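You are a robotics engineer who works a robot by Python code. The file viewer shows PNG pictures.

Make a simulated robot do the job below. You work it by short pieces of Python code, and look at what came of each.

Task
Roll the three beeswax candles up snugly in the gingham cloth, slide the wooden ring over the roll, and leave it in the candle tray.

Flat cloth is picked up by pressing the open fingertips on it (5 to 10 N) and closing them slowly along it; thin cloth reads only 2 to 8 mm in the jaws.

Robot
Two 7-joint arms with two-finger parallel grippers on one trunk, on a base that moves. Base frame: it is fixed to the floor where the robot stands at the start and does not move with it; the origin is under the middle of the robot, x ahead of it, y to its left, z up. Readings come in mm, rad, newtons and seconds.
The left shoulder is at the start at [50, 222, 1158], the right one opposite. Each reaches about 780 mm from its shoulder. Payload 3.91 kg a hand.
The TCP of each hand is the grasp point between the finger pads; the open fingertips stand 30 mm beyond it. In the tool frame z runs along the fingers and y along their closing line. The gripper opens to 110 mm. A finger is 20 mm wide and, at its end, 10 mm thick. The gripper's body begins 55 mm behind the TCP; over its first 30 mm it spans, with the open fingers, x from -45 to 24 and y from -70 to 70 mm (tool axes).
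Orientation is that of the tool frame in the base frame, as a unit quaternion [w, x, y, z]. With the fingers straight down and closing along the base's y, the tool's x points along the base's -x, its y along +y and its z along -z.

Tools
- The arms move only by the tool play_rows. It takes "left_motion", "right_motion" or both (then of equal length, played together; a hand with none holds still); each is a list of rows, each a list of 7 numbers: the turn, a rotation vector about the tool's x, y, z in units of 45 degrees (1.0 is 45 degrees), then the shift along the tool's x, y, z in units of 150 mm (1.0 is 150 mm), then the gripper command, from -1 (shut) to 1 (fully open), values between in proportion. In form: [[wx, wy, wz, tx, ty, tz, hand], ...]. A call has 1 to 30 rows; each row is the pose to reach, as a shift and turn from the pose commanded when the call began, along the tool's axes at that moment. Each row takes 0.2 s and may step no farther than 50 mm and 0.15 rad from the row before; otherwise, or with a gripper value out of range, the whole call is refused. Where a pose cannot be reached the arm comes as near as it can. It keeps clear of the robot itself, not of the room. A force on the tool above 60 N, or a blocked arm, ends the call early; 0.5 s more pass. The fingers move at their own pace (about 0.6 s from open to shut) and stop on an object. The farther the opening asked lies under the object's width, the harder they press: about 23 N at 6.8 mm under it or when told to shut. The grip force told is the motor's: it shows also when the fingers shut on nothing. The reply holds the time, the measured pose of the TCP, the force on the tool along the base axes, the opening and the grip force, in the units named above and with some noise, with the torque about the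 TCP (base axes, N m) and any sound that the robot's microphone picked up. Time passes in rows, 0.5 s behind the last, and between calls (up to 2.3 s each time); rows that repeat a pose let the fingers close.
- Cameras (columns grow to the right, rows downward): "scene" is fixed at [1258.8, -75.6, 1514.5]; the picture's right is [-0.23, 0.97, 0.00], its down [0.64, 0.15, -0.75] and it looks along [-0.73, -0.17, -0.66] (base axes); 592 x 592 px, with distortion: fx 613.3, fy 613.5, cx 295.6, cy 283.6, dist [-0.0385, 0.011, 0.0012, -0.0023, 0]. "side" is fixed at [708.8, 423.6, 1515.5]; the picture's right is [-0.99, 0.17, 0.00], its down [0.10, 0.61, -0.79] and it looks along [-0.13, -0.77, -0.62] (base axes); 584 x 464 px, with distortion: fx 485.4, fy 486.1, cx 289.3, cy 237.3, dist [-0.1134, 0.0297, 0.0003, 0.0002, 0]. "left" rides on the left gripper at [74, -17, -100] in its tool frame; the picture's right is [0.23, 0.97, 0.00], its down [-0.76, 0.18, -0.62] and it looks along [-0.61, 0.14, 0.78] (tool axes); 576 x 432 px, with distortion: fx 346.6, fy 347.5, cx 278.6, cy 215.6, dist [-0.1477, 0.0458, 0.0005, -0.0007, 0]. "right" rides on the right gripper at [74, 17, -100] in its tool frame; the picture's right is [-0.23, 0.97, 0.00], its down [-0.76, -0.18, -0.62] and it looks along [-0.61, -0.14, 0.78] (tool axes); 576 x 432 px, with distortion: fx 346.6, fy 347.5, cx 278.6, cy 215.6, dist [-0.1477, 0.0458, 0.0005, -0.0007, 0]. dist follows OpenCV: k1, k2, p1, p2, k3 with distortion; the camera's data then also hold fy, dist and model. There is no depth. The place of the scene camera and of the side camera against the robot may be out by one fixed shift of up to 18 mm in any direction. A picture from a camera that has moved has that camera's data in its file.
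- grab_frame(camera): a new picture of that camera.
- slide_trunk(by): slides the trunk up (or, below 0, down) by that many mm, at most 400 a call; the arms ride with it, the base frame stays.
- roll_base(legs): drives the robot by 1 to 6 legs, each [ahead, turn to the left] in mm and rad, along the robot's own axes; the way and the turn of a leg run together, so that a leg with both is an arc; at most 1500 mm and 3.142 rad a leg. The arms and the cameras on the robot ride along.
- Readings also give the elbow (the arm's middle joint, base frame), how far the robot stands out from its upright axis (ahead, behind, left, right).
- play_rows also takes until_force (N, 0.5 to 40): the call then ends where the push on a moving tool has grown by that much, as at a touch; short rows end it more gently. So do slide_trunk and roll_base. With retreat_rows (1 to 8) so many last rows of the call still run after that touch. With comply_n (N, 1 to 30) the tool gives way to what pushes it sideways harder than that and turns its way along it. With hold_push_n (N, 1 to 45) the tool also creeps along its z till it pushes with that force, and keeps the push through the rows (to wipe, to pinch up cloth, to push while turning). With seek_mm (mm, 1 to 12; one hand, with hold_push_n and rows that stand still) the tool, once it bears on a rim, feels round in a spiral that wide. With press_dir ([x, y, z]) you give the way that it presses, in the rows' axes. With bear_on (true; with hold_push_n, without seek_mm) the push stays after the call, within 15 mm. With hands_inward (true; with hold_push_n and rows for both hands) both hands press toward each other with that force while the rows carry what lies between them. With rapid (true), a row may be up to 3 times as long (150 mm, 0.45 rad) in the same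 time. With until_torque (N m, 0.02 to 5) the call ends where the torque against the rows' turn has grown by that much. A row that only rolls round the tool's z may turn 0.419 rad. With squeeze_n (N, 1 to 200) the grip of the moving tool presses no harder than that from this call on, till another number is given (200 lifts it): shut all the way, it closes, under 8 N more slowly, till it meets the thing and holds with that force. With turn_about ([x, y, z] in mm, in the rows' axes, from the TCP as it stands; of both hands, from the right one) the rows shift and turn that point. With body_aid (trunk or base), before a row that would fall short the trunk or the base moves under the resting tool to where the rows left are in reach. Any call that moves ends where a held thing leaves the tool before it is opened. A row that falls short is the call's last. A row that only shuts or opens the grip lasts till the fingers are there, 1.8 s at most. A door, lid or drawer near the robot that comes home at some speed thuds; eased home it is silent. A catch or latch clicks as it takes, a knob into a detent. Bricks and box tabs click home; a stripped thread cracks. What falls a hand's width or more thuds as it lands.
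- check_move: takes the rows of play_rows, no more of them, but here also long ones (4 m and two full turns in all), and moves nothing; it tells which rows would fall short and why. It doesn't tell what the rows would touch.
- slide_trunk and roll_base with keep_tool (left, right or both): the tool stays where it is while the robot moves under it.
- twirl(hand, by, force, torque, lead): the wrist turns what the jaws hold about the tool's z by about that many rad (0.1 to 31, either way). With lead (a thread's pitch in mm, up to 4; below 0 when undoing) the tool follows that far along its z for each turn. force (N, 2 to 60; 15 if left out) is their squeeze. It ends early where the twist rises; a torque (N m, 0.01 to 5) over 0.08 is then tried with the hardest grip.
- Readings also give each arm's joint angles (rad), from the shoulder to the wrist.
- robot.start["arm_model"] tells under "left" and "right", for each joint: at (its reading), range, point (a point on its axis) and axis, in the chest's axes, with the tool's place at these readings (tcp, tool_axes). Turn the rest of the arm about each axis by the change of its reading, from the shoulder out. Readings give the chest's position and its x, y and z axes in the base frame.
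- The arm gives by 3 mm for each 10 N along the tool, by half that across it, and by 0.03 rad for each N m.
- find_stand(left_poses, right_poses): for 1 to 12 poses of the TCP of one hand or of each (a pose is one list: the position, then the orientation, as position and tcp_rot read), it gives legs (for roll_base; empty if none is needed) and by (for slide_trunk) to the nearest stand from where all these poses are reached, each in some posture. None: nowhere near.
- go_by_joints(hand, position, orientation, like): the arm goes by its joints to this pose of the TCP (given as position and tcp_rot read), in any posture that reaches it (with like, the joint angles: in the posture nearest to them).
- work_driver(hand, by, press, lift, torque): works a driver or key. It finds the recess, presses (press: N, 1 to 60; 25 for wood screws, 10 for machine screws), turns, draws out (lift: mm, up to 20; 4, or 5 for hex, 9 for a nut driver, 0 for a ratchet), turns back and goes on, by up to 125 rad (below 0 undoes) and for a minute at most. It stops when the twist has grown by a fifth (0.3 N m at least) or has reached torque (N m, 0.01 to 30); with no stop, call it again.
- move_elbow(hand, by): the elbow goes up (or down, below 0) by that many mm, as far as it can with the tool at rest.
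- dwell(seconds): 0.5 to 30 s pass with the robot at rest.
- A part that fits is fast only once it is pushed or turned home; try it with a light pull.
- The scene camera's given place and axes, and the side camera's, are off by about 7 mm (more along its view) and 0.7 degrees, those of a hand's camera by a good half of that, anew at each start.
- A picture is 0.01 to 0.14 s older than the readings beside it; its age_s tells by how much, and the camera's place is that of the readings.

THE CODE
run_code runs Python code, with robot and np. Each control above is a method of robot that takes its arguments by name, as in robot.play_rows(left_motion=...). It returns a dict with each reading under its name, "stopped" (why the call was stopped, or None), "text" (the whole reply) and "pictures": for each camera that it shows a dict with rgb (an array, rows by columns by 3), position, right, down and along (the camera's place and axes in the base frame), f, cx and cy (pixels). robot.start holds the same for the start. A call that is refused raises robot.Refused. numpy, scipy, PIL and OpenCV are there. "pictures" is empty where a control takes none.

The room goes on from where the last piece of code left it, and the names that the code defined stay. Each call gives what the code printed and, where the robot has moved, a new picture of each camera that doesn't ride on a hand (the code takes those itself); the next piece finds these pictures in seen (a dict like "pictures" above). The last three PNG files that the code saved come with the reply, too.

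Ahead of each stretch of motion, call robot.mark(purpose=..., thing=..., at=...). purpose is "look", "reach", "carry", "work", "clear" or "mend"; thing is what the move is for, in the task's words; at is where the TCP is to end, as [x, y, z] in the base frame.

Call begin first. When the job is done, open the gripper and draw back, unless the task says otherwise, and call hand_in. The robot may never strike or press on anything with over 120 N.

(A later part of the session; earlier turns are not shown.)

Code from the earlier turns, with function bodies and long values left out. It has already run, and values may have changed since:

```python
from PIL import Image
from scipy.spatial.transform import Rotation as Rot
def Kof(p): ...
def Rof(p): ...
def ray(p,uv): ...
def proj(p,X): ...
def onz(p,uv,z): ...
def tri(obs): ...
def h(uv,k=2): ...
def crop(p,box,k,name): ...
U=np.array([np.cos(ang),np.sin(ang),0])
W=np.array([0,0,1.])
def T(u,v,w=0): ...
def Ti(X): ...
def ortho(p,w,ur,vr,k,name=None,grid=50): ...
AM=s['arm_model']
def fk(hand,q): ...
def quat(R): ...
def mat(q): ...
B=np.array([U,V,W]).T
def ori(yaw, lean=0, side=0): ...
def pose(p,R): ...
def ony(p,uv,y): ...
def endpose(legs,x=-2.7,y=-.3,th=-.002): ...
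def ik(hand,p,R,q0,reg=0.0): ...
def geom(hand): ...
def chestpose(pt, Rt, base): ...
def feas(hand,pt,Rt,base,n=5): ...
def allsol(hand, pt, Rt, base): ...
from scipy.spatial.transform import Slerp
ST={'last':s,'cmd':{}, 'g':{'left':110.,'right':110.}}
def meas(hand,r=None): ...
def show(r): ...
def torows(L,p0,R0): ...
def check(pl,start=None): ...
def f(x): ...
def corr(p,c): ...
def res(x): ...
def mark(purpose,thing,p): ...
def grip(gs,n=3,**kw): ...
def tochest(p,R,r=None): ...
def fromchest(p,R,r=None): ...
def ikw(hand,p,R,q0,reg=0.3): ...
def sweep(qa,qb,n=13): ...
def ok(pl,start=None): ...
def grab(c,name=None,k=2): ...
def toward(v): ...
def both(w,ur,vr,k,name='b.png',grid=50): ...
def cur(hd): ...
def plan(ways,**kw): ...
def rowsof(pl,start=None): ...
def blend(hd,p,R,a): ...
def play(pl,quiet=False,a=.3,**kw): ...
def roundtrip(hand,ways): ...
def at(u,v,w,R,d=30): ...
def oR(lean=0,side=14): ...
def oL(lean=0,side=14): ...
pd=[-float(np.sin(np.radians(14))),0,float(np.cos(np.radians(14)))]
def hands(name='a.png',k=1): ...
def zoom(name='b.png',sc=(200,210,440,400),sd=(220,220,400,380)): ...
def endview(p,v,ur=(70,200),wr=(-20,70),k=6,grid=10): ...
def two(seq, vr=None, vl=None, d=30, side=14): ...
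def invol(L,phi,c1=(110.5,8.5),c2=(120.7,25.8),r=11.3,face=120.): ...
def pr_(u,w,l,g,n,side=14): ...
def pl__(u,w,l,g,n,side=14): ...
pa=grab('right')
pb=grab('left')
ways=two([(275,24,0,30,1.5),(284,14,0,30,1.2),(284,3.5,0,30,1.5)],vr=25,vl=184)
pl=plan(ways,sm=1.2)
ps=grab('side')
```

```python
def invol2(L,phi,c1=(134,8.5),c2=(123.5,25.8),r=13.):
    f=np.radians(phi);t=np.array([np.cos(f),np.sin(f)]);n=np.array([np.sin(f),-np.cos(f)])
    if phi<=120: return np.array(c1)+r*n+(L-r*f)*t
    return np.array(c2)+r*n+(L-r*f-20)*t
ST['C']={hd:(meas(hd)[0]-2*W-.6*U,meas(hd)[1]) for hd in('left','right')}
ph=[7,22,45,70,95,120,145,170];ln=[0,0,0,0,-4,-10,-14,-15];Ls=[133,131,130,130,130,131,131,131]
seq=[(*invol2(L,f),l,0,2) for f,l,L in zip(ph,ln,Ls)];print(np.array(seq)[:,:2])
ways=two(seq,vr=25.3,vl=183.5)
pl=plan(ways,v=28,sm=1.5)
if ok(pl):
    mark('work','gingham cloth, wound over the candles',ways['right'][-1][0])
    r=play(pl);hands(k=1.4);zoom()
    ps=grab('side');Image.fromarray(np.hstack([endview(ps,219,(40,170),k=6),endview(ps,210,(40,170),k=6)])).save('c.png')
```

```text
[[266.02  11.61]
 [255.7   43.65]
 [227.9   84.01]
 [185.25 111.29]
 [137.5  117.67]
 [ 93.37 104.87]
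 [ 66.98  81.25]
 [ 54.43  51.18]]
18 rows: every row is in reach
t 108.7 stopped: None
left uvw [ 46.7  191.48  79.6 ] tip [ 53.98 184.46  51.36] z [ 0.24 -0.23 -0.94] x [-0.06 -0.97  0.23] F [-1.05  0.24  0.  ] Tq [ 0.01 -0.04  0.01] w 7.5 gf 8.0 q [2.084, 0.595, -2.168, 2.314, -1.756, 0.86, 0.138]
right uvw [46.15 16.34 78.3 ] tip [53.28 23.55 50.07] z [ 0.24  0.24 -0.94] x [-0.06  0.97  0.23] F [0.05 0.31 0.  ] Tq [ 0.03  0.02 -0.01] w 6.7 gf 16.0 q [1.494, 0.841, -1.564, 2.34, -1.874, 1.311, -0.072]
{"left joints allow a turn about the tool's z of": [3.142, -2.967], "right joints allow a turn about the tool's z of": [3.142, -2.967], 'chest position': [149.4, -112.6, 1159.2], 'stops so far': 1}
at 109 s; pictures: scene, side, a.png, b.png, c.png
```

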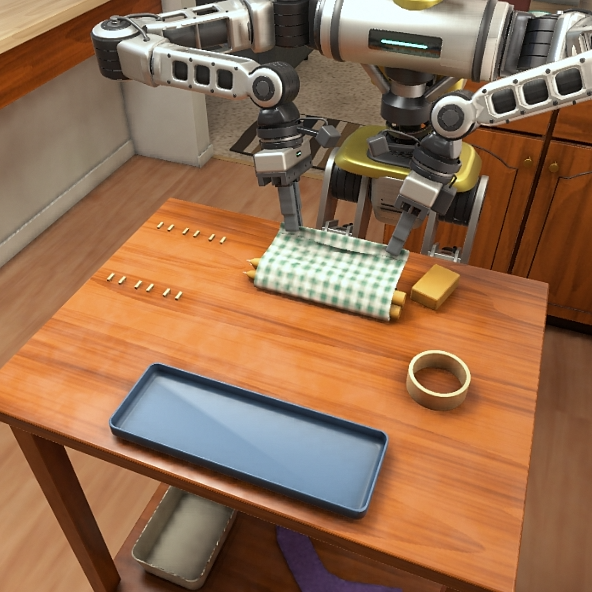

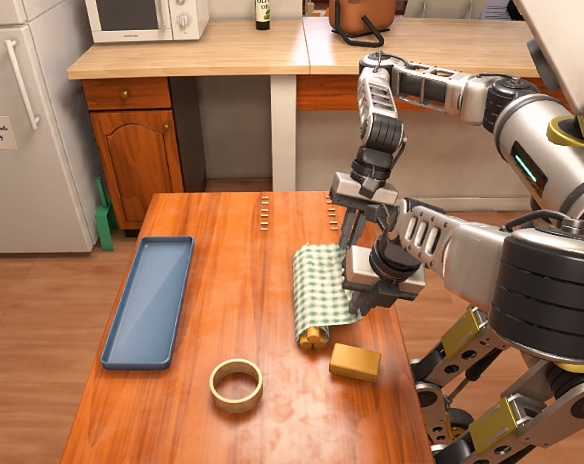

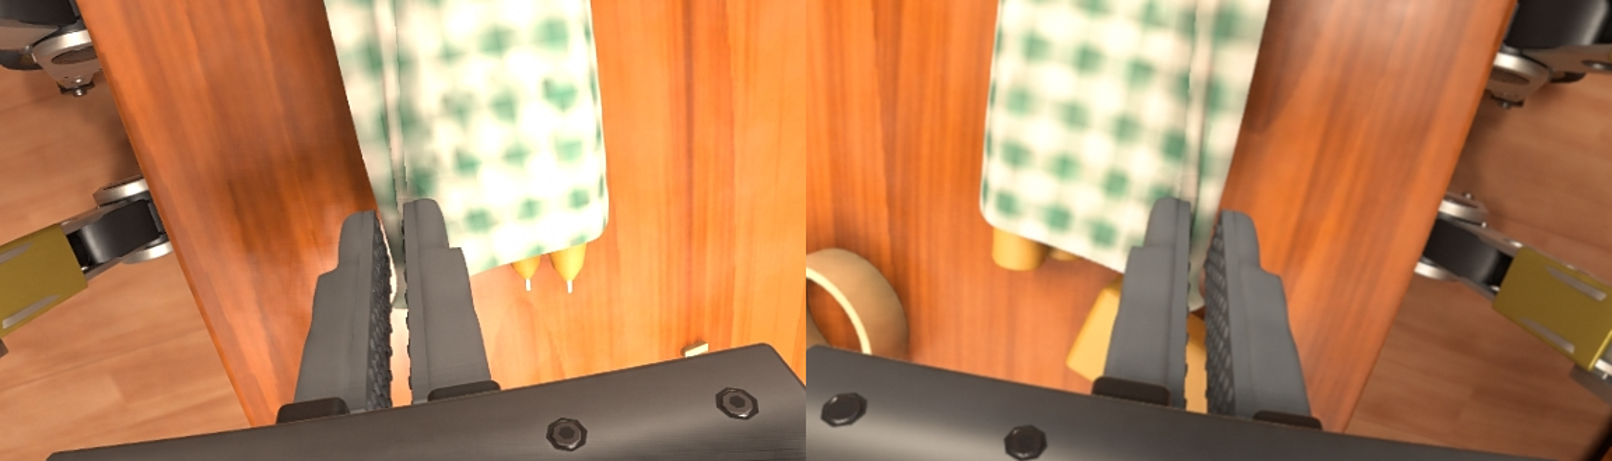

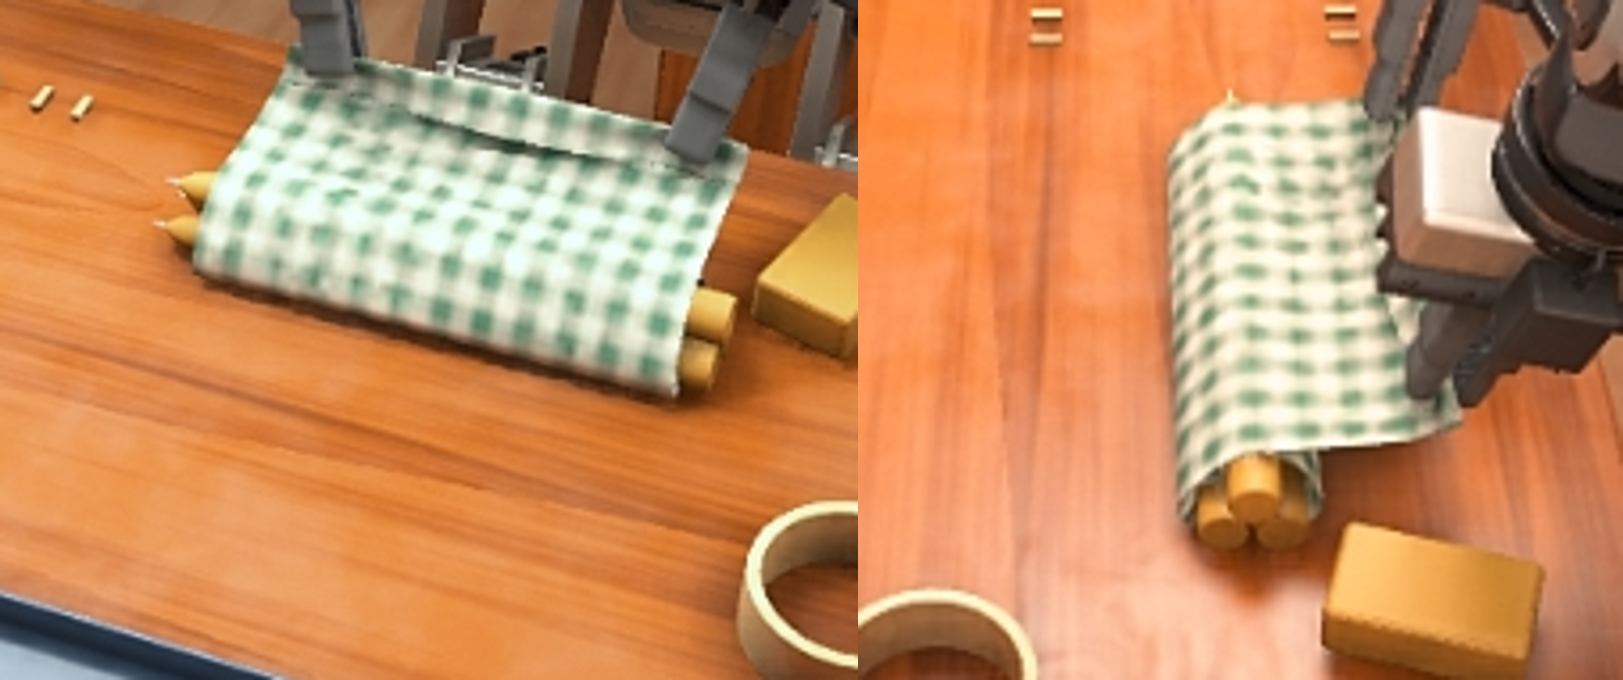

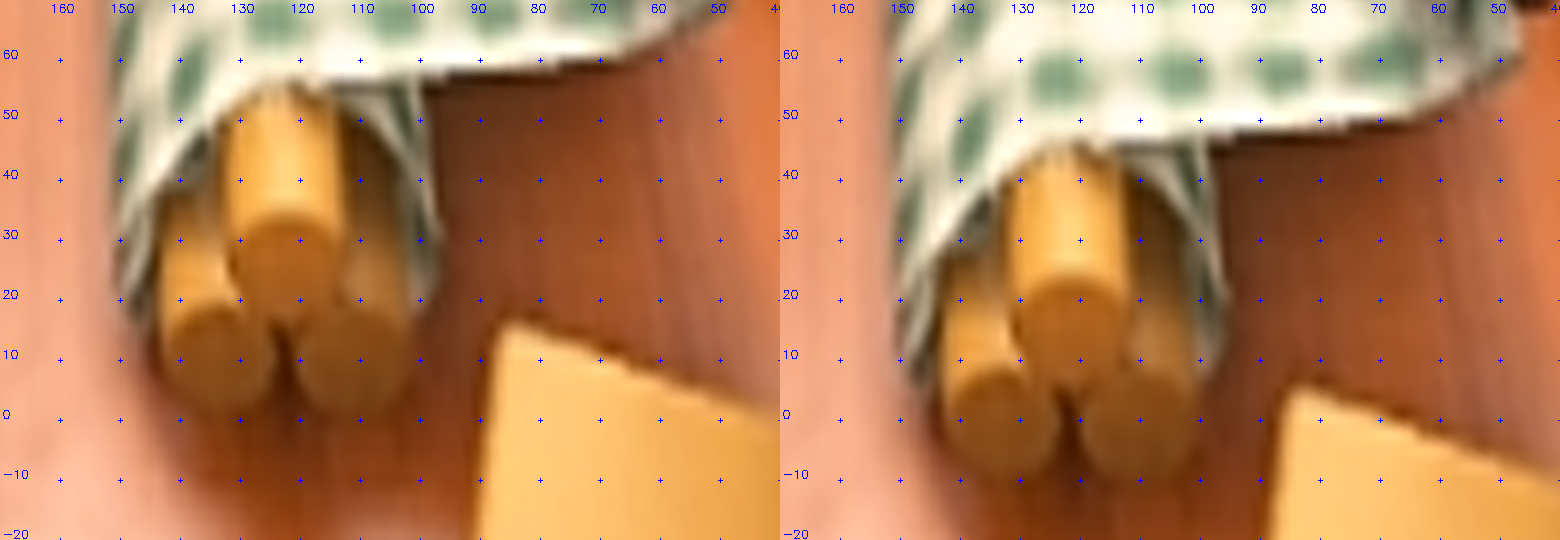

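```python
seq=[(*invol2(133,183),-15,0,2),(*invol2(135,197),-15,0,2),(*invol2(135.5,206),-15,0,1.5)];print(np.array(seq)[:,:2])
ways=two(seq,vr=24.5,vl=184)
pl=plan(ways,v=28,sm=1.2)
if ok(pl):
    mark('work','gingham cloth, wound over the candles',ways['right'][-1][0])
    r=play(pl);hands(k=1.4);zoom()
    ps=grab('side');Image.fromarray(np.hstack([endview(ps,219,(40,170),k=6),endview(ps,210,(40,170),k=6)])).save('c.png')
```

```text
[[51.44 35.04]
 [52.47 17.68]
 [56.    7.34]]
7 rows: every row is in reach
t 110.3 stopped: None
left uvw [ 48.81 190.9   34.4 ] tip [ 56.19 183.65   6.24] z [ 0.25 -0.24 -0.94] x [-0.06 -0.97  0.23] F [-0.59 -0.09 -0.5 ] Tq [-0.04 -0.02  0.  ] w 7.5 gf 8.7 q [1.97, 0.565, -2.234, 2.288, -1.95, 0.813, 0.232]
right uvw [48.69 17.54 33.9 ] tip [56.12 24.74  5.74] z [ 0.25  0.24 -0.94] x [-0.06  0.97  0.23] F [0.24 0.44 0.1 ] Tq [0.03 0.   0.03] w 6.7 gf 16.5 q [1.396, 0.834, -1.634, 2.314, -2.028, 1.251, -0.066]
{"left joints allow a turn about the tool's z of": [3.491, -2.967], "right joints allow a turn about the tool's z of": [3.665, -3.316], 'chest position': [150.0, -112.0, 1157.3], 'stops so far': 1}
at 110 s; pictures: scene, side, a.png, b.png, c.png
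```

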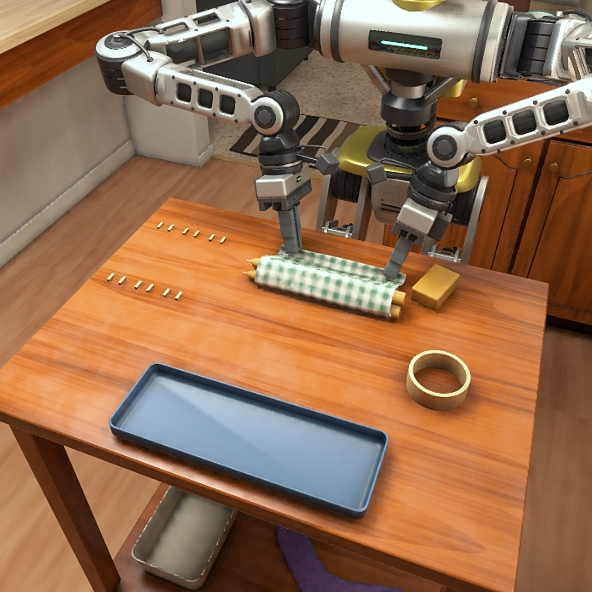

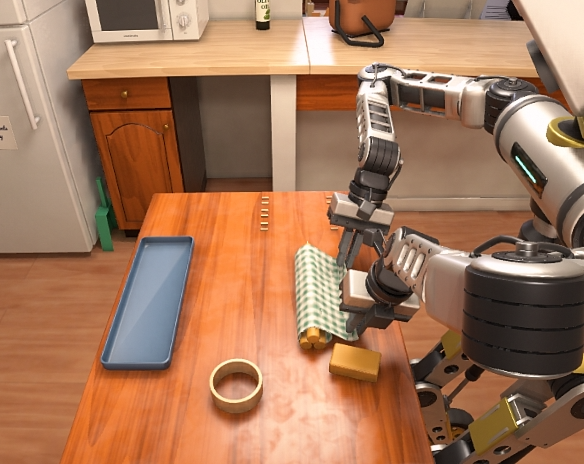

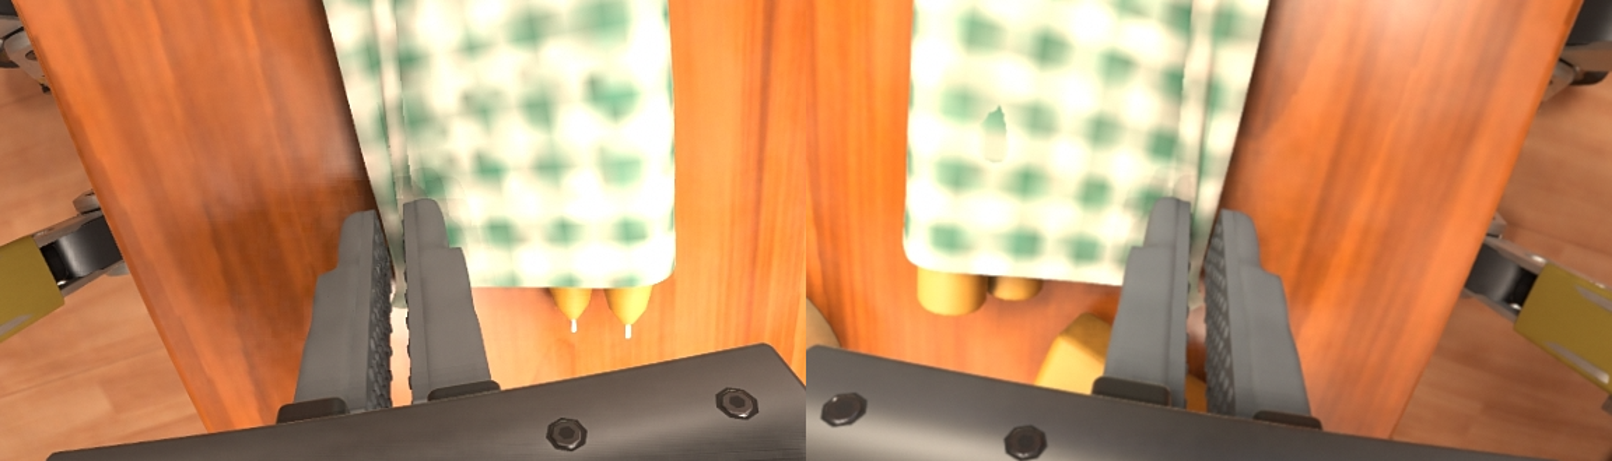

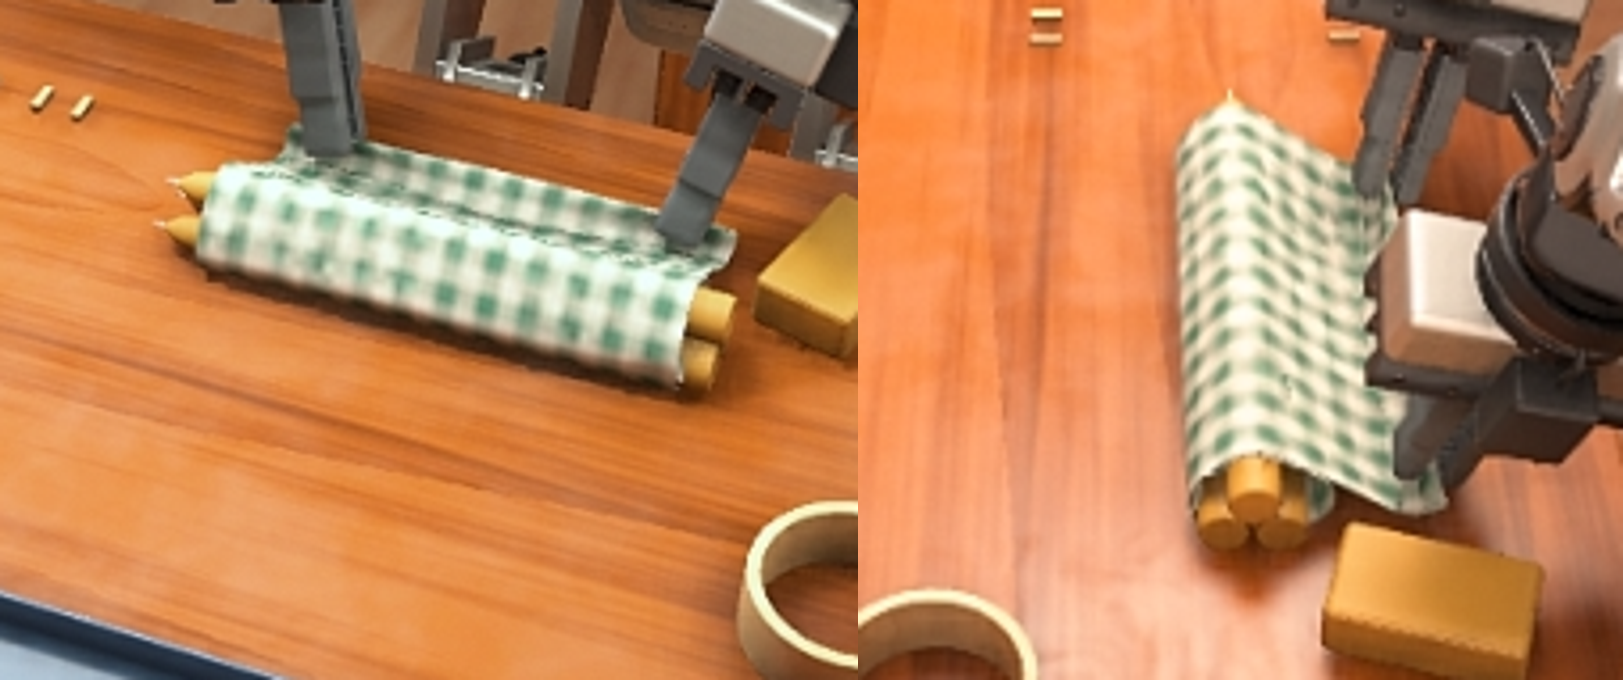

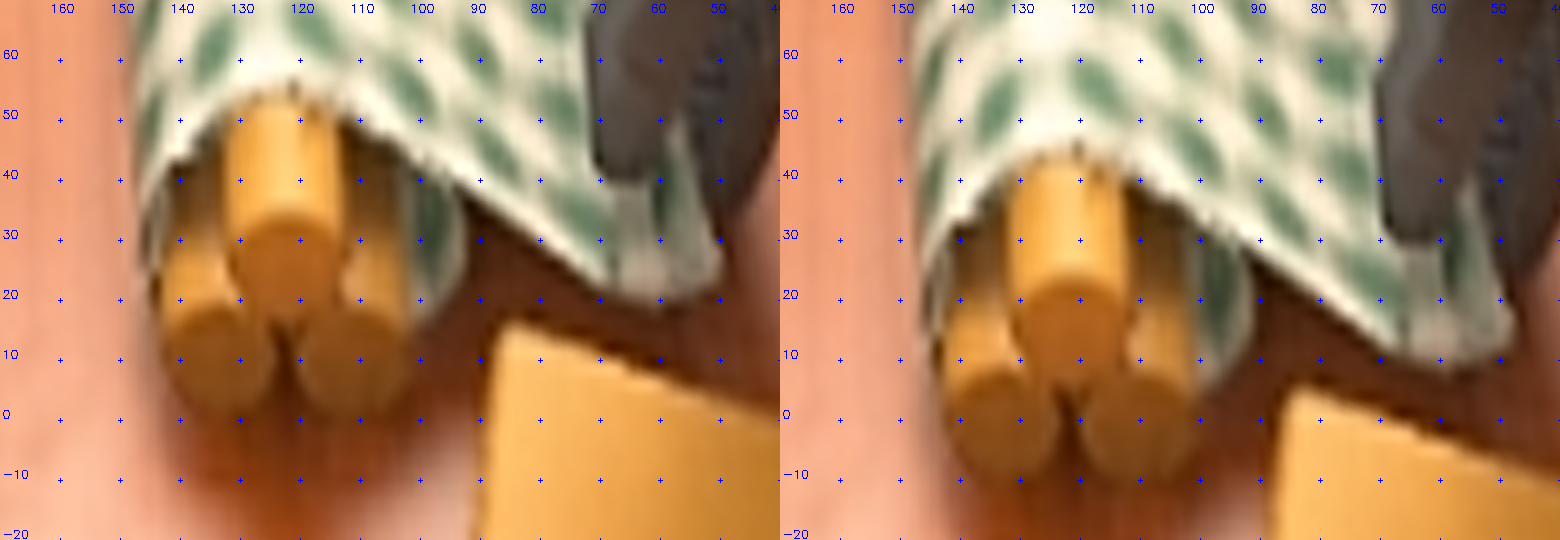

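```python
seq=[(53,7,-14,14,2),(38,8,-9,16,2.5),(22,11,-4,18,2),(24,34,-2,30,1.5),(80,62,-3,70,2)]
ways=two(seq,vr=24.5,vl=184)
pl=plan(ways,sm=1.2)
if ok(pl):
    mark('clear','gingham cloth',ways['right'][-1][0])
    r=play(pl);hands(k=1.4);zoom()
    ps=grab('side');Image.fromarray(np.hstack([endview(ps,219,(10,170),k=5),endview(ps,210,(10,170),k=5)])).save('c.png')
```

```text
12 rows: every row is in reach
t 113.2 stopped: None
left uvw [ 76.57 191.34  91.9 ] tip [ 77.86 184.18  62.8 ] z [ 0.04 -0.24 -0.97] x [-0.01 -0.97  0.24] F [-0.57 -0.9  -0.7 ] Tq [ 0.   -0.01 -0.02] w 70.4 gf 0.1 q [2.03, 0.6, -2.087, 2.058, -1.311, 0.948, -0.276]
right uvw [77.91 16.39 92.5 ] tip [79.38 23.44 63.38] z [ 0.05  0.23 -0.97] x [-0.01  0.97  0.23] F [-0.15 -0.33  0.1 ] Tq [0.01 0.01 0.01] w 69.6 gf 0.1 q [1.524, 0.778, -1.51, 2.082, -1.569, 1.37, -0.274]
{"left joints allow a turn about the tool's z of": [2.793, -3.665], "right joints allow a turn about the tool's z of": [3.142, -2.618], 'chest position': [149.1, -111.0, 1159.5], 'stops so far': 1}
at 113 s; pictures: scene, side, a.png, b.png, c.png
```

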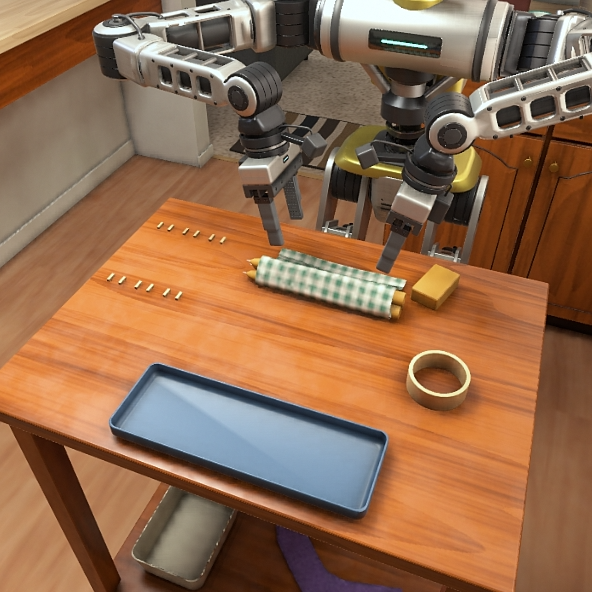

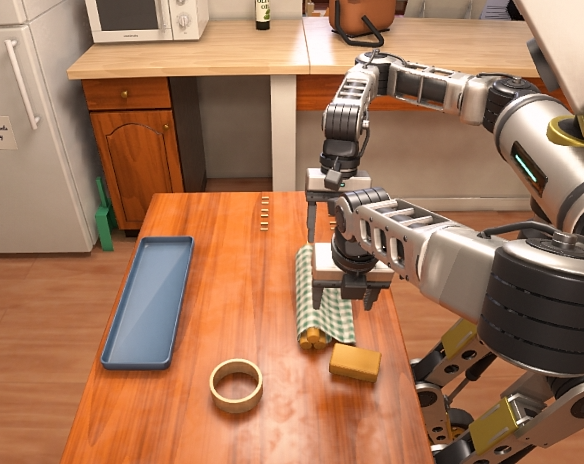

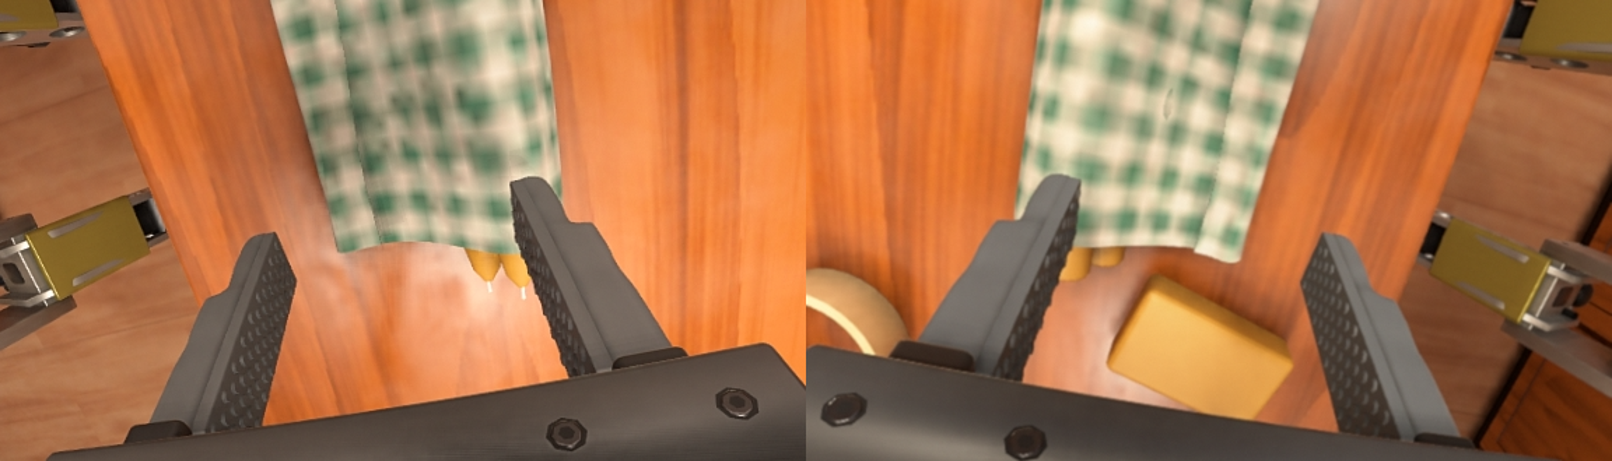

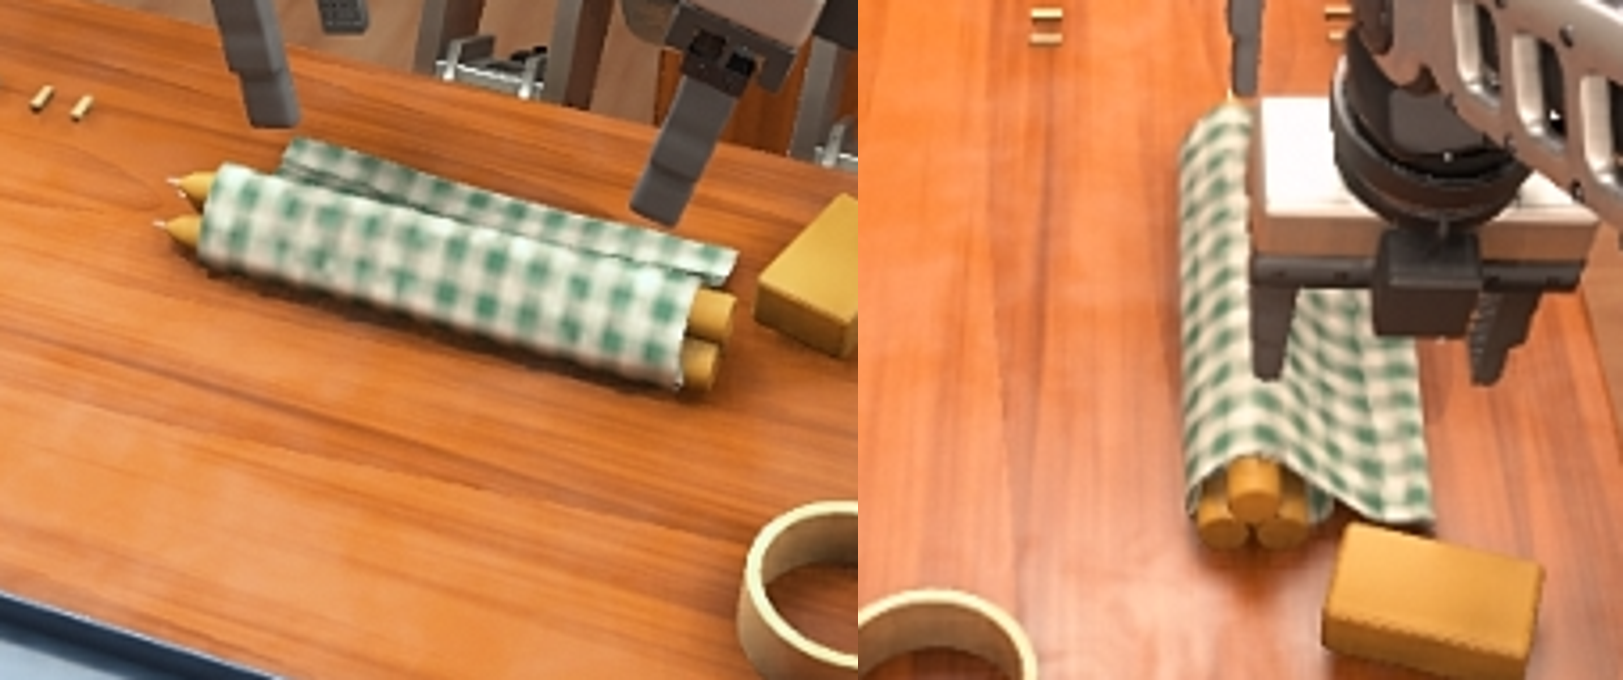

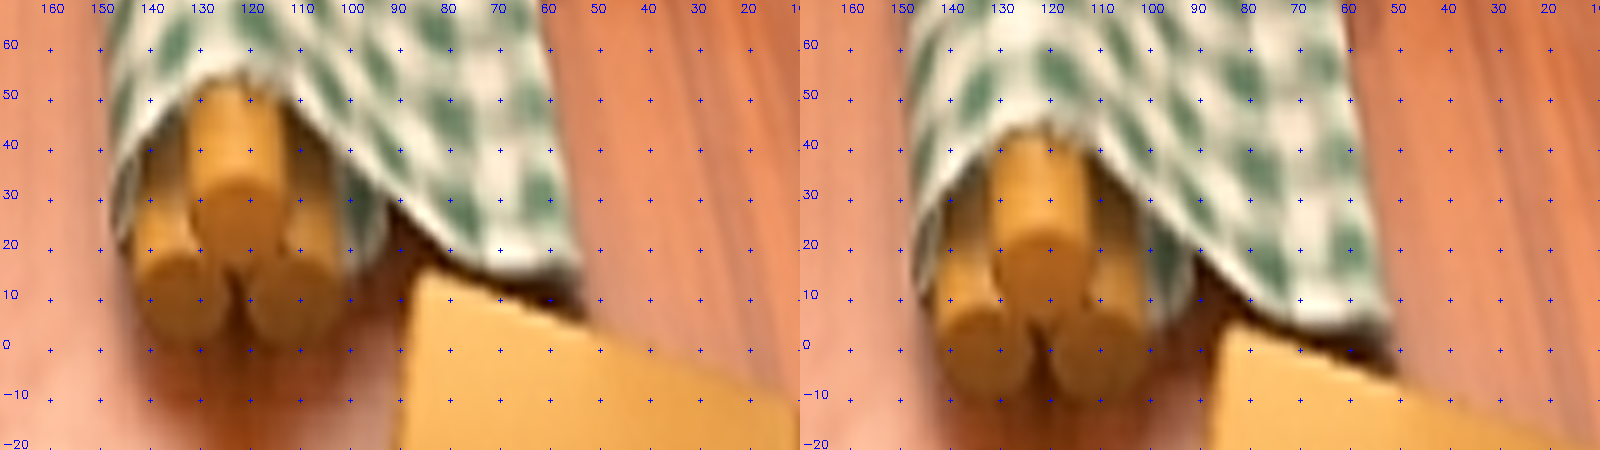

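```python
def chain(hand,poses,q0=None,n=6,verbose=True):
    q=np.array(q0 if q0 is not None else ST['last'][hand+'_joint angles']);lo,hi=np.array(AM[hand]['range']).T
    pp,RR,_=fk(hand,q);prev=fromchest(pp,RR);mid=(lo+hi)/2
    for nm,p,R in poses:
        sl=Slerp([0,1],Rot.from_matrix([prev[1],R]));worst=0;mm=9
        for t in np.linspace(0,1,n+1)[1:]:
            pt=prev[0]+t*(p-prev[0]);Rt=sl(t).as_matrix()
            push=np.where(q>hi-.35,hi-.35-q,0)+np.where(q<lo+.35,lo+.35-q,0)
            q,e=ikw(hand,pt,Rt,q+push*.7);worst=max(worst,e);mm=min(mm,(q-lo).min(),(hi-q).min())
        prev=(p,R)
        if verbose: print(hand,nm,q,'err',round(worst,1),'margin',round(mm,2),'elbow',Ti(fromchest(fk(hand,q)[2][3],np.eye(3))[0]).round())
    return q
def ringpick(az,tilt=58): # hand lies toward azimuth az (180: the robot's side, 90: the left), camera up
    return B@Rot.from_euler('z',az-180,degrees=True).as_matrix()@B.T@ori(0,-tilt)
def ringthread(lean,tilt=58): return ori(90,lean,90-tilt)
RC=(241,298,12)
def P(nm,u,v,w,R,d): return (nm,at(u,v,w,R,d),R)
for az in(180,150,210):
  for ln in(0,25):
    print('--',az,ln)
    chain('left',[P('grip',123,128,9,oL(0,0),20),P('turn',118,128,80,oL(52,0),20),P('off',170,200,130,oL(40,10),20),P('mid',200,280,130,ori(-45,0,10),20),P('pre',200,300,70,ringpick(az),20),P('ring',*RC,ringpick(az),20),P('up',230,298,80,ringpick(az),20),
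        P('thr0',105,260,90,ringthread(ln),20),P('thr1',105,118,90,ringthread(ln),20)])
chain('right',[P('wait',75,70,130,oR(-35,18),10),P('regrip',118,84,85,oR(-38,18),10),P('turn',105,84,90,oR(50,18),10),P('tray',398,84,38,oR(-33,18),10)])
```

```text
-- 180 0
left grip [ 1.86  0.16 -2.12  1.61 -1.27  1.08 -0.27] err 0.0 margin 0.45 elbow [ 35. 370. 349.]
left turn [ 1.7  -0.22 -2.55  0.57 -0.14  1.99 -1.01] err 5.1 margin 0.02 elbow [ 35. 262. 296.]
left off [ 1.82  0.08 -2.28  0.69 -0.4   1.91 -1.03] err 1.7 margin 0.02 elbow [ 40. 346. 335.]
left mid [ 2.22  0.49 -2.4   1.49 -0.77  1.11 -0.21] err 0.0 margin 0.17 elbow [-29. 467. 426.]
left pre [ 2.01  0.69 -2.46  2.23 -2.84  1.13  2.11] err 1.0 margin 0.02 elbow [-31. 519. 362.]
left ring [ 1.91  0.49 -2.55  1.98 -2.84  1.02  2.25] err 11.8 margin 0.02 elbow [  6. 469. 349.]
left up [ 1.94  0.73 -2.33  2.13 -2.79  1.08  1.96] err 9.2 margin 0.02 elbow [-32. 527. 347.]
left thr0 [ 1.82  1.03 -1.9   1.96 -1.1   1.    2.33] err 0.0 margin 0.36 elbow [-86. 584. 311.]
left thr1 [ 1.82  0.59 -1.9   1.9  -1.2   0.81  2.71] err 0.0 margin 0.29 elbow [ -1. 490. 333.]
-- 180 25
left grip [ 1.86  0.16 -2.12  1.61 -1.27  1.08 -0.27] err 0.0 margin 0.45 elbow [ 35. 370. 349.]
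left turn [ 1.7  -0.22 -2.55  0.57 -0.14  1.99 -1.01] err 5.1 margin 0.02 elbow [ 35. 262. 296.]
left off [ 1.82  0.08 -2.28  0.69 -0.4   1.91 -1.03] err 1.7 margin 0.02 elbow [ 40. 346. 335.]
left mid [ 2.22  0.49 -2.4   1.49 -0.77  1.11 -0.21] err 0.0 margin 0.17 elbow [-29. 467. 426.]
left pre [ 2.01  0.69 -2.46  2.23 -2.84  1.13  2.11] err 1.0 margin 0.02 elbow [-31. 519. 362.]
left ring [ 1.91  0.49 -2.55  1.98 -2.84  1.02  2.25] err 11.8 margin 0.02 elbow [  6. 469. 349.]
left up [ 1.94  0.73 -2.33  2.13 -2.79  1.08  1.96] err 9.2 margin 0.02 elbow [-32. 527. 347.]
left thr0 [ 1.72  0.85 -1.86  1.61 -0.77  1.34  2.29] err 0.0 margin 0.37 elbow [-42. 549. 302.]
left thr1 [ 1.7   0.49 -1.83  1.55 -0.76  1.14  2.51] err 0.0 margin 0.5 elbow [ 18. 462. 306.]
-- 150 0
left grip [ 1.86  0.16 -2.12  1.61 -1.27  1.08 -0.27] err 0.0 margin 0.45 elbow [ 35. 370. 349.]
left turn [ 1.7  -0.22 -2.55  0.57 -0.14  1.99 -1.01] err 5.1 margin 0.02 elbow [ 35. 262. 296.]
left off [ 1.82  0.08 -2.28  0.69 -0.4   1.91 -1.03] err 1.7 margin 0.02 elbow [ 40. 346. 335.]
left mid [ 2.22  0.49 -2.4   1.49 -0.77  1.11 -0.21] err 0.0 margin 0.17 elbow [-29. 467. 426.]
left pre [ 1.63  1.17 -1.99  2.14 -2.72  0.48  1.16] err 0.0 margin 0.1 elbow [-120.  606.  275.]
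left ring [ 1.27  1.05 -1.73  1.89 -2.78  0.41  1.09] err 0.0 margin 0.08 elbow [-95. 587. 224.]
left up [ 1.41  1.13 -1.68  2.03 -2.47  0.52  0.88] err 0.0 margin 0.15 elbow [-110.  600.  250.]
left thr0 [ 1.46  1.05 -1.46  1.96 -1.26  1.17  2.41] err 0.0 margin 0.41 elbow [-87. 587. 259.]
left thr1 [ 1.5   0.63 -1.52  1.9  -1.43  1.07  2.79] err 0.0 margin 0.21 elbow [ -0. 498. 260.]
-- 150 25
left grip [ 1.86  0.16 -2.12  1.61 -1.27  1.08 -0.27] err 0.0 margin 0.45 elbow [ 35. 370. 349.]
left turn [ 1.7  -0.22 -2.55  0.57 -0.14  1.99 -1.01] err 5.1 margin 0.02 elbow [ 35. 262. 296.]
left off [ 1.82  0.08 -2.28  0.69 -0.4   1.91 -1.03] err 1.7 margin 0.02 elbow [ 40. 346. 335.]
left mid [ 2.22  0.49 -2.4   1.49 -0.77  1.11 -0.21] err 0.0 margin 0.17 elbow [-29. 467. 426.]
left pre [ 1.63  1.17 -1.99  2.14 -2.72  0.48  1.16] err 0.0 margin 0.1 elbow [-120.  606.  275.]
left ring [ 1.27  1.05 -1.73  1.89 -2.78  0.41  1.09] err 0.0 margin 0.08 elbow [-95. 587. 224.]
left up [ 1.41  1.13 -1.68  2.03 -2.47  0.52  0.88] err 0.0 margin 0.15 elbow [-110.  600.  250.]
left thr0 [ 1.46  0.86 -1.5   1.61 -0.95  1.47  2.4 ] err 0.0 margin 0.43 elbow [-45. 552. 255.]
left thr1 [ 1.48  0.51 -1.52  1.55 -1.    1.3   2.64] err 0.0 margin 0.36 elbow [ 16. 467. 253.]
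-- 210 0
left grip [ 1.86  0.16 -2.12  1.61 -1.27  1.08 -0.27] err 0.0 margin 0.45 elbow [ 35. 370. 349.]
left turn [ 1.7  -0.22 -2.55  0.57 -0.14  1.99 -1.01] err 5.1 margin 0.02 elbow [ 35. 262. 296.]
left off [ 1.82  0.08 -2.28  0.69 -0.4   1.91 -1.03] err 1.7 margin 0.02 elbow [ 40. 346. 335.]
left mid [ 2.22  0.49 -2.4   1.49 -0.77  1.11 -0.21] err 0.0 margin 0.17 elbow [-29. 467. 426.]
left pre [ 1.9   0.4  -2.28  2.05 -2.39  1.57  2.35] err 0.0 margin 0.1 elbow [ 17. 441. 353.]
left ring [ 1.7   0.37 -2.26  1.81 -2.52  1.49  2.3 ] err 0.0 margin 0.29 elbow [ 30. 432. 298.]
left up [ 1.84  0.44 -2.18  1.95 -2.42  1.56  2.21] err 0.0 margin 0.32 elbow [ 17. 451. 338.]
left thr0 [ 1.62  1.05 -1.66  1.96 -1.19  1.09  2.38] err 0.0 margin 0.5 elbow [-87. 587. 282.]
left thr1 [ 1.65  0.63 -1.69  1.9  -1.34  0.96  2.77] err 0.0 margin 0.23 elbow [ -0. 497. 292.]
-- 210 25
left grip [ 1.86  0.16 -2.12  1.61 -1.27  1.08 -0.27] err 0.0 margin 0.45 elbow [ 35. 370. 349.]
left turn [ 1.7  -0.22 -2.55  0.57 -0.14  1.99 -1.01] err 5.1 margin 0.02 elbow [ 35. 262. 296.]
left off [ 1.82  0.08 -2.28  0.69 -0.4   1.91 -1.03] err 1.7 margin 0.02 elbow [ 40. 346. 335.]
left mid [ 2.22  0.49 -2.4   1.49 -0.77  1.11 -0.21] err 0.0 margin 0.17 elbow [-29. 467. 426.]
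left pre [ 1.9   0.4  -2.28  2.05 -2.39  1.57  2.35] err 0.0 margin 0.1 elbow [ 17. 441. 353.]
left ring [ 1.7   0.37 -2.26  1.81 -2.52  1.49  2.3 ] err 0.0 margin 0.29 elbow [ 30. 432. 298.]
left up [ 1.84  0.44 -2.18  1.95 -2.42  1.56  2.21] err 0.0 margin 0.32 elbow [ 17. 451. 338.]
left thr0 [ 1.54  0.87 -1.61  1.61 -0.9   1.43  2.37] err 0.0 margin 0.46 elbow [-44. 552. 269.]
left thr1 [ 1.55  0.51 -1.62  1.55 -0.93  1.25  2.61] err 0.0 margin 0.4 elbow [ 17. 467. 268.]
right wait [ 1.57  0.69 -1.52  2.41 -2.18  1.37  0.11] err 0.0 margin 0.1 elbow [ -10. -279.  276.]
right regrip [ 1.47  0.63 -1.62  2.26 -2.39  1.26  0.07] err 0.0 margin 0.12 elbow [  -2. -266.  248.]
right turn [ 1.35  0.27 -1.38  1.08 -0.94  1.88 -0.49] err 0.0 margin 0.13 elbow [  33. -167.  214.]
right tray [ 1.43  0.1  -1.59  0.66 -1.66  0.8  -1.08] err 0.0 margin 0.22 elbow [  43. -115.  235.]
at 113 s; pictures: none, as the robot has not moved
```

```python
for uu,ww in((100,58),(90,58)):
    chain('left',[P('grip',123,128,9,oL(0,14),20),P('turn',uu,128,ww,oL(52,14),15)])
    chain('right',[P('wait',uu-40,75,ww+50,oR(-38,18),10),P('regrip',uu,84,ww,oR(-38,18),10),P('turn',uu,84,70,oR(50,18),10)])
def trip2(wl,wr):
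    rr=robot.check_move(left_motion=torows(wl,*cur('left')),right_motion=torows(wr,*cur('right')));print('trip:',rr['text'])
Rw=(at(45,30,120,oR(-20,18)),oR(-20,18),70)
wl=[(at(123,135,55,oL()),oL(),70),(at(123,128,0,oL()),oL(),70),(at(123,128,0,oL()),oL(),46),(at(100,128,58,oL(52),15),oL(52),46),(at(100,128,58,oL(52),15),oL(52),46),(at(100,128,58,oL(52),15),oL(52),46)]
wr=[Rw,Rw,Rw,Rw,(at(66,75,102,oR(-38,18),10),oR(-38,18),70),(at(100,84,58,oR(-38,18),10),oR(-38,18),70)]
trip2(wl,wr)
```

```text
left grip [ 1.81  0.35 -2.08  1.72 -1.3   0.89 -0.35] err 0.0 margin 0.48 elbow [ 28. 423. 334.]
left turn [ 1.52  0.13 -1.87  0.92 -0.62  1.77 -0.7 ] err 0.0 margin 0.23 elbow [ 45. 359. 255.]
right wait [ 1.5   0.65 -1.59  2.48 -2.36  1.42  0.2 ] err 0.0 margin 0.04 elbow [  -4. -271.  258.]
right regrip [ 1.4   0.63 -1.68  2.3  -2.51  1.28  0.13] err 0.0 margin 0.06 elbow [  -4. -265.  231.]
right turn [ 1.31  0.28 -1.38  1.09 -0.97  1.85 -0.51] err 0.0 margin 0.15 elbow [  30. -169.  203.]
left grip [ 1.81  0.35 -2.08  1.72 -1.3   0.89 -0.35] err 0.0 margin 0.48 elbow [ 28. 423. 334.]
left turn [ 1.53  0.16 -1.87  1.   -0.61  1.73 -0.68] err 0.0 margin 0.27 elbow [ 44. 368. 257.]
right wait [ 1.83  0.59 -1.88  2.49 -2.32  1.25  0.41] err 3.1 margin 0.02 elbow [  -2. -256.  335.]
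right regrip [ 1.7   0.56 -1.98  2.33 -2.5   1.15  0.38] err 0.0 margin 0.03 elbow [   8. -249.  301.]
right turn [ 1.43  0.32 -1.63  1.16 -0.79  1.73 -0.56] err 0.0 margin 0.28 elbow [  34. -180.  235.]
trip: every row is in reach
at 113 s; pictures: scene, side
```

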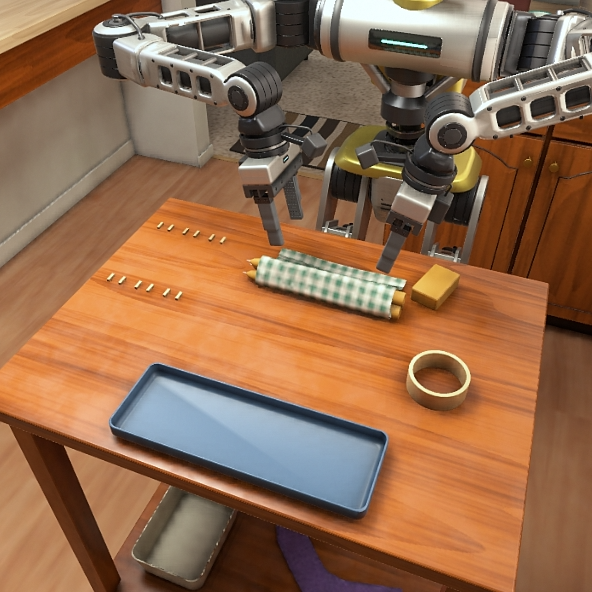

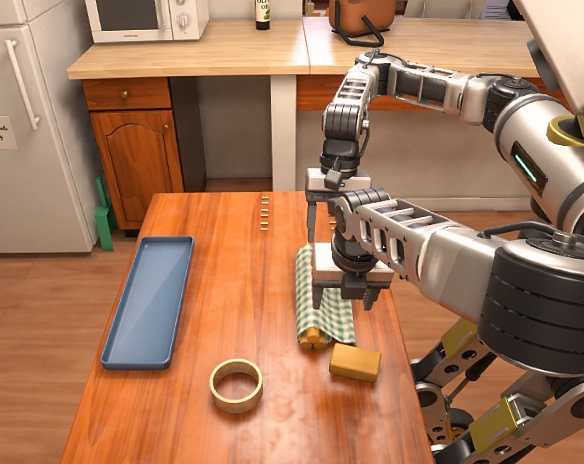

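```python
RwR=oR(-16,18)
ways={'left':[(at(120,133,56,oL()),oL(),68),(at(122,128,36,oL()),oL(),68,1.2),(at(122,128,1.5,oL()),oL(),68,4)],
      'right':[(at(52,14,88,oR(-11,17)),oR(-11,17),70),(at(48,14,92,oR(-14,18)),oR(-14,18),70),(at(46,14,95,RwR),RwR,70)]}
pl=plan(ways,sm=1.5)
if ok(pl):
    mark('reach','roll of cloth and candles',ways['left'][-1][0])
    r=play(pl);hands(k=1.4);zoom()
    ps=grab('side');Image.fromarray(np.hstack([endview(ps,219,(10,170),k=5),endview(ps,210,(10,170),k=5)])).save('c.png')
```

```text
9 rows: every row is in reach
t 115.3 stopped: None
left uvw [121.55 135.36  29.6 ] tip [121.5  128.17   0.47] z [-0.   -0.24 -0.97] x [-0.   -0.97  0.24] F [-0.26  0.36  0.5 ] Tq [-0.03 -0.    0.  ] w 68.3 gf 0.1 q [1.826, 0.356, -2.089, 1.737, -1.292, 0.887, -0.347]
right uvw [ 40.32   3.6  121.1 ] tip [48.   12.87 93.62] z [ 0.26  0.31 -0.92] x [-0.08  0.95  0.3 ] F [ 0.4   0.06 -0.2 ] Tq [-0.01  0.03 -0.01] w 69.6 gf 0.0 q [1.55, 0.951, -1.456, 2.4, -1.733, 1.299, -0.141]
{"left joints allow a turn about the tool's z of": [2.618, -3.665], "right joints allow a turn about the tool's z of": [3.142, -2.793], 'chest position': [149.2, -111.0, 1159.4], 'stops so far': 1}
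at 115 s; pictures: scene, side, a.png, b.png, c.png
```

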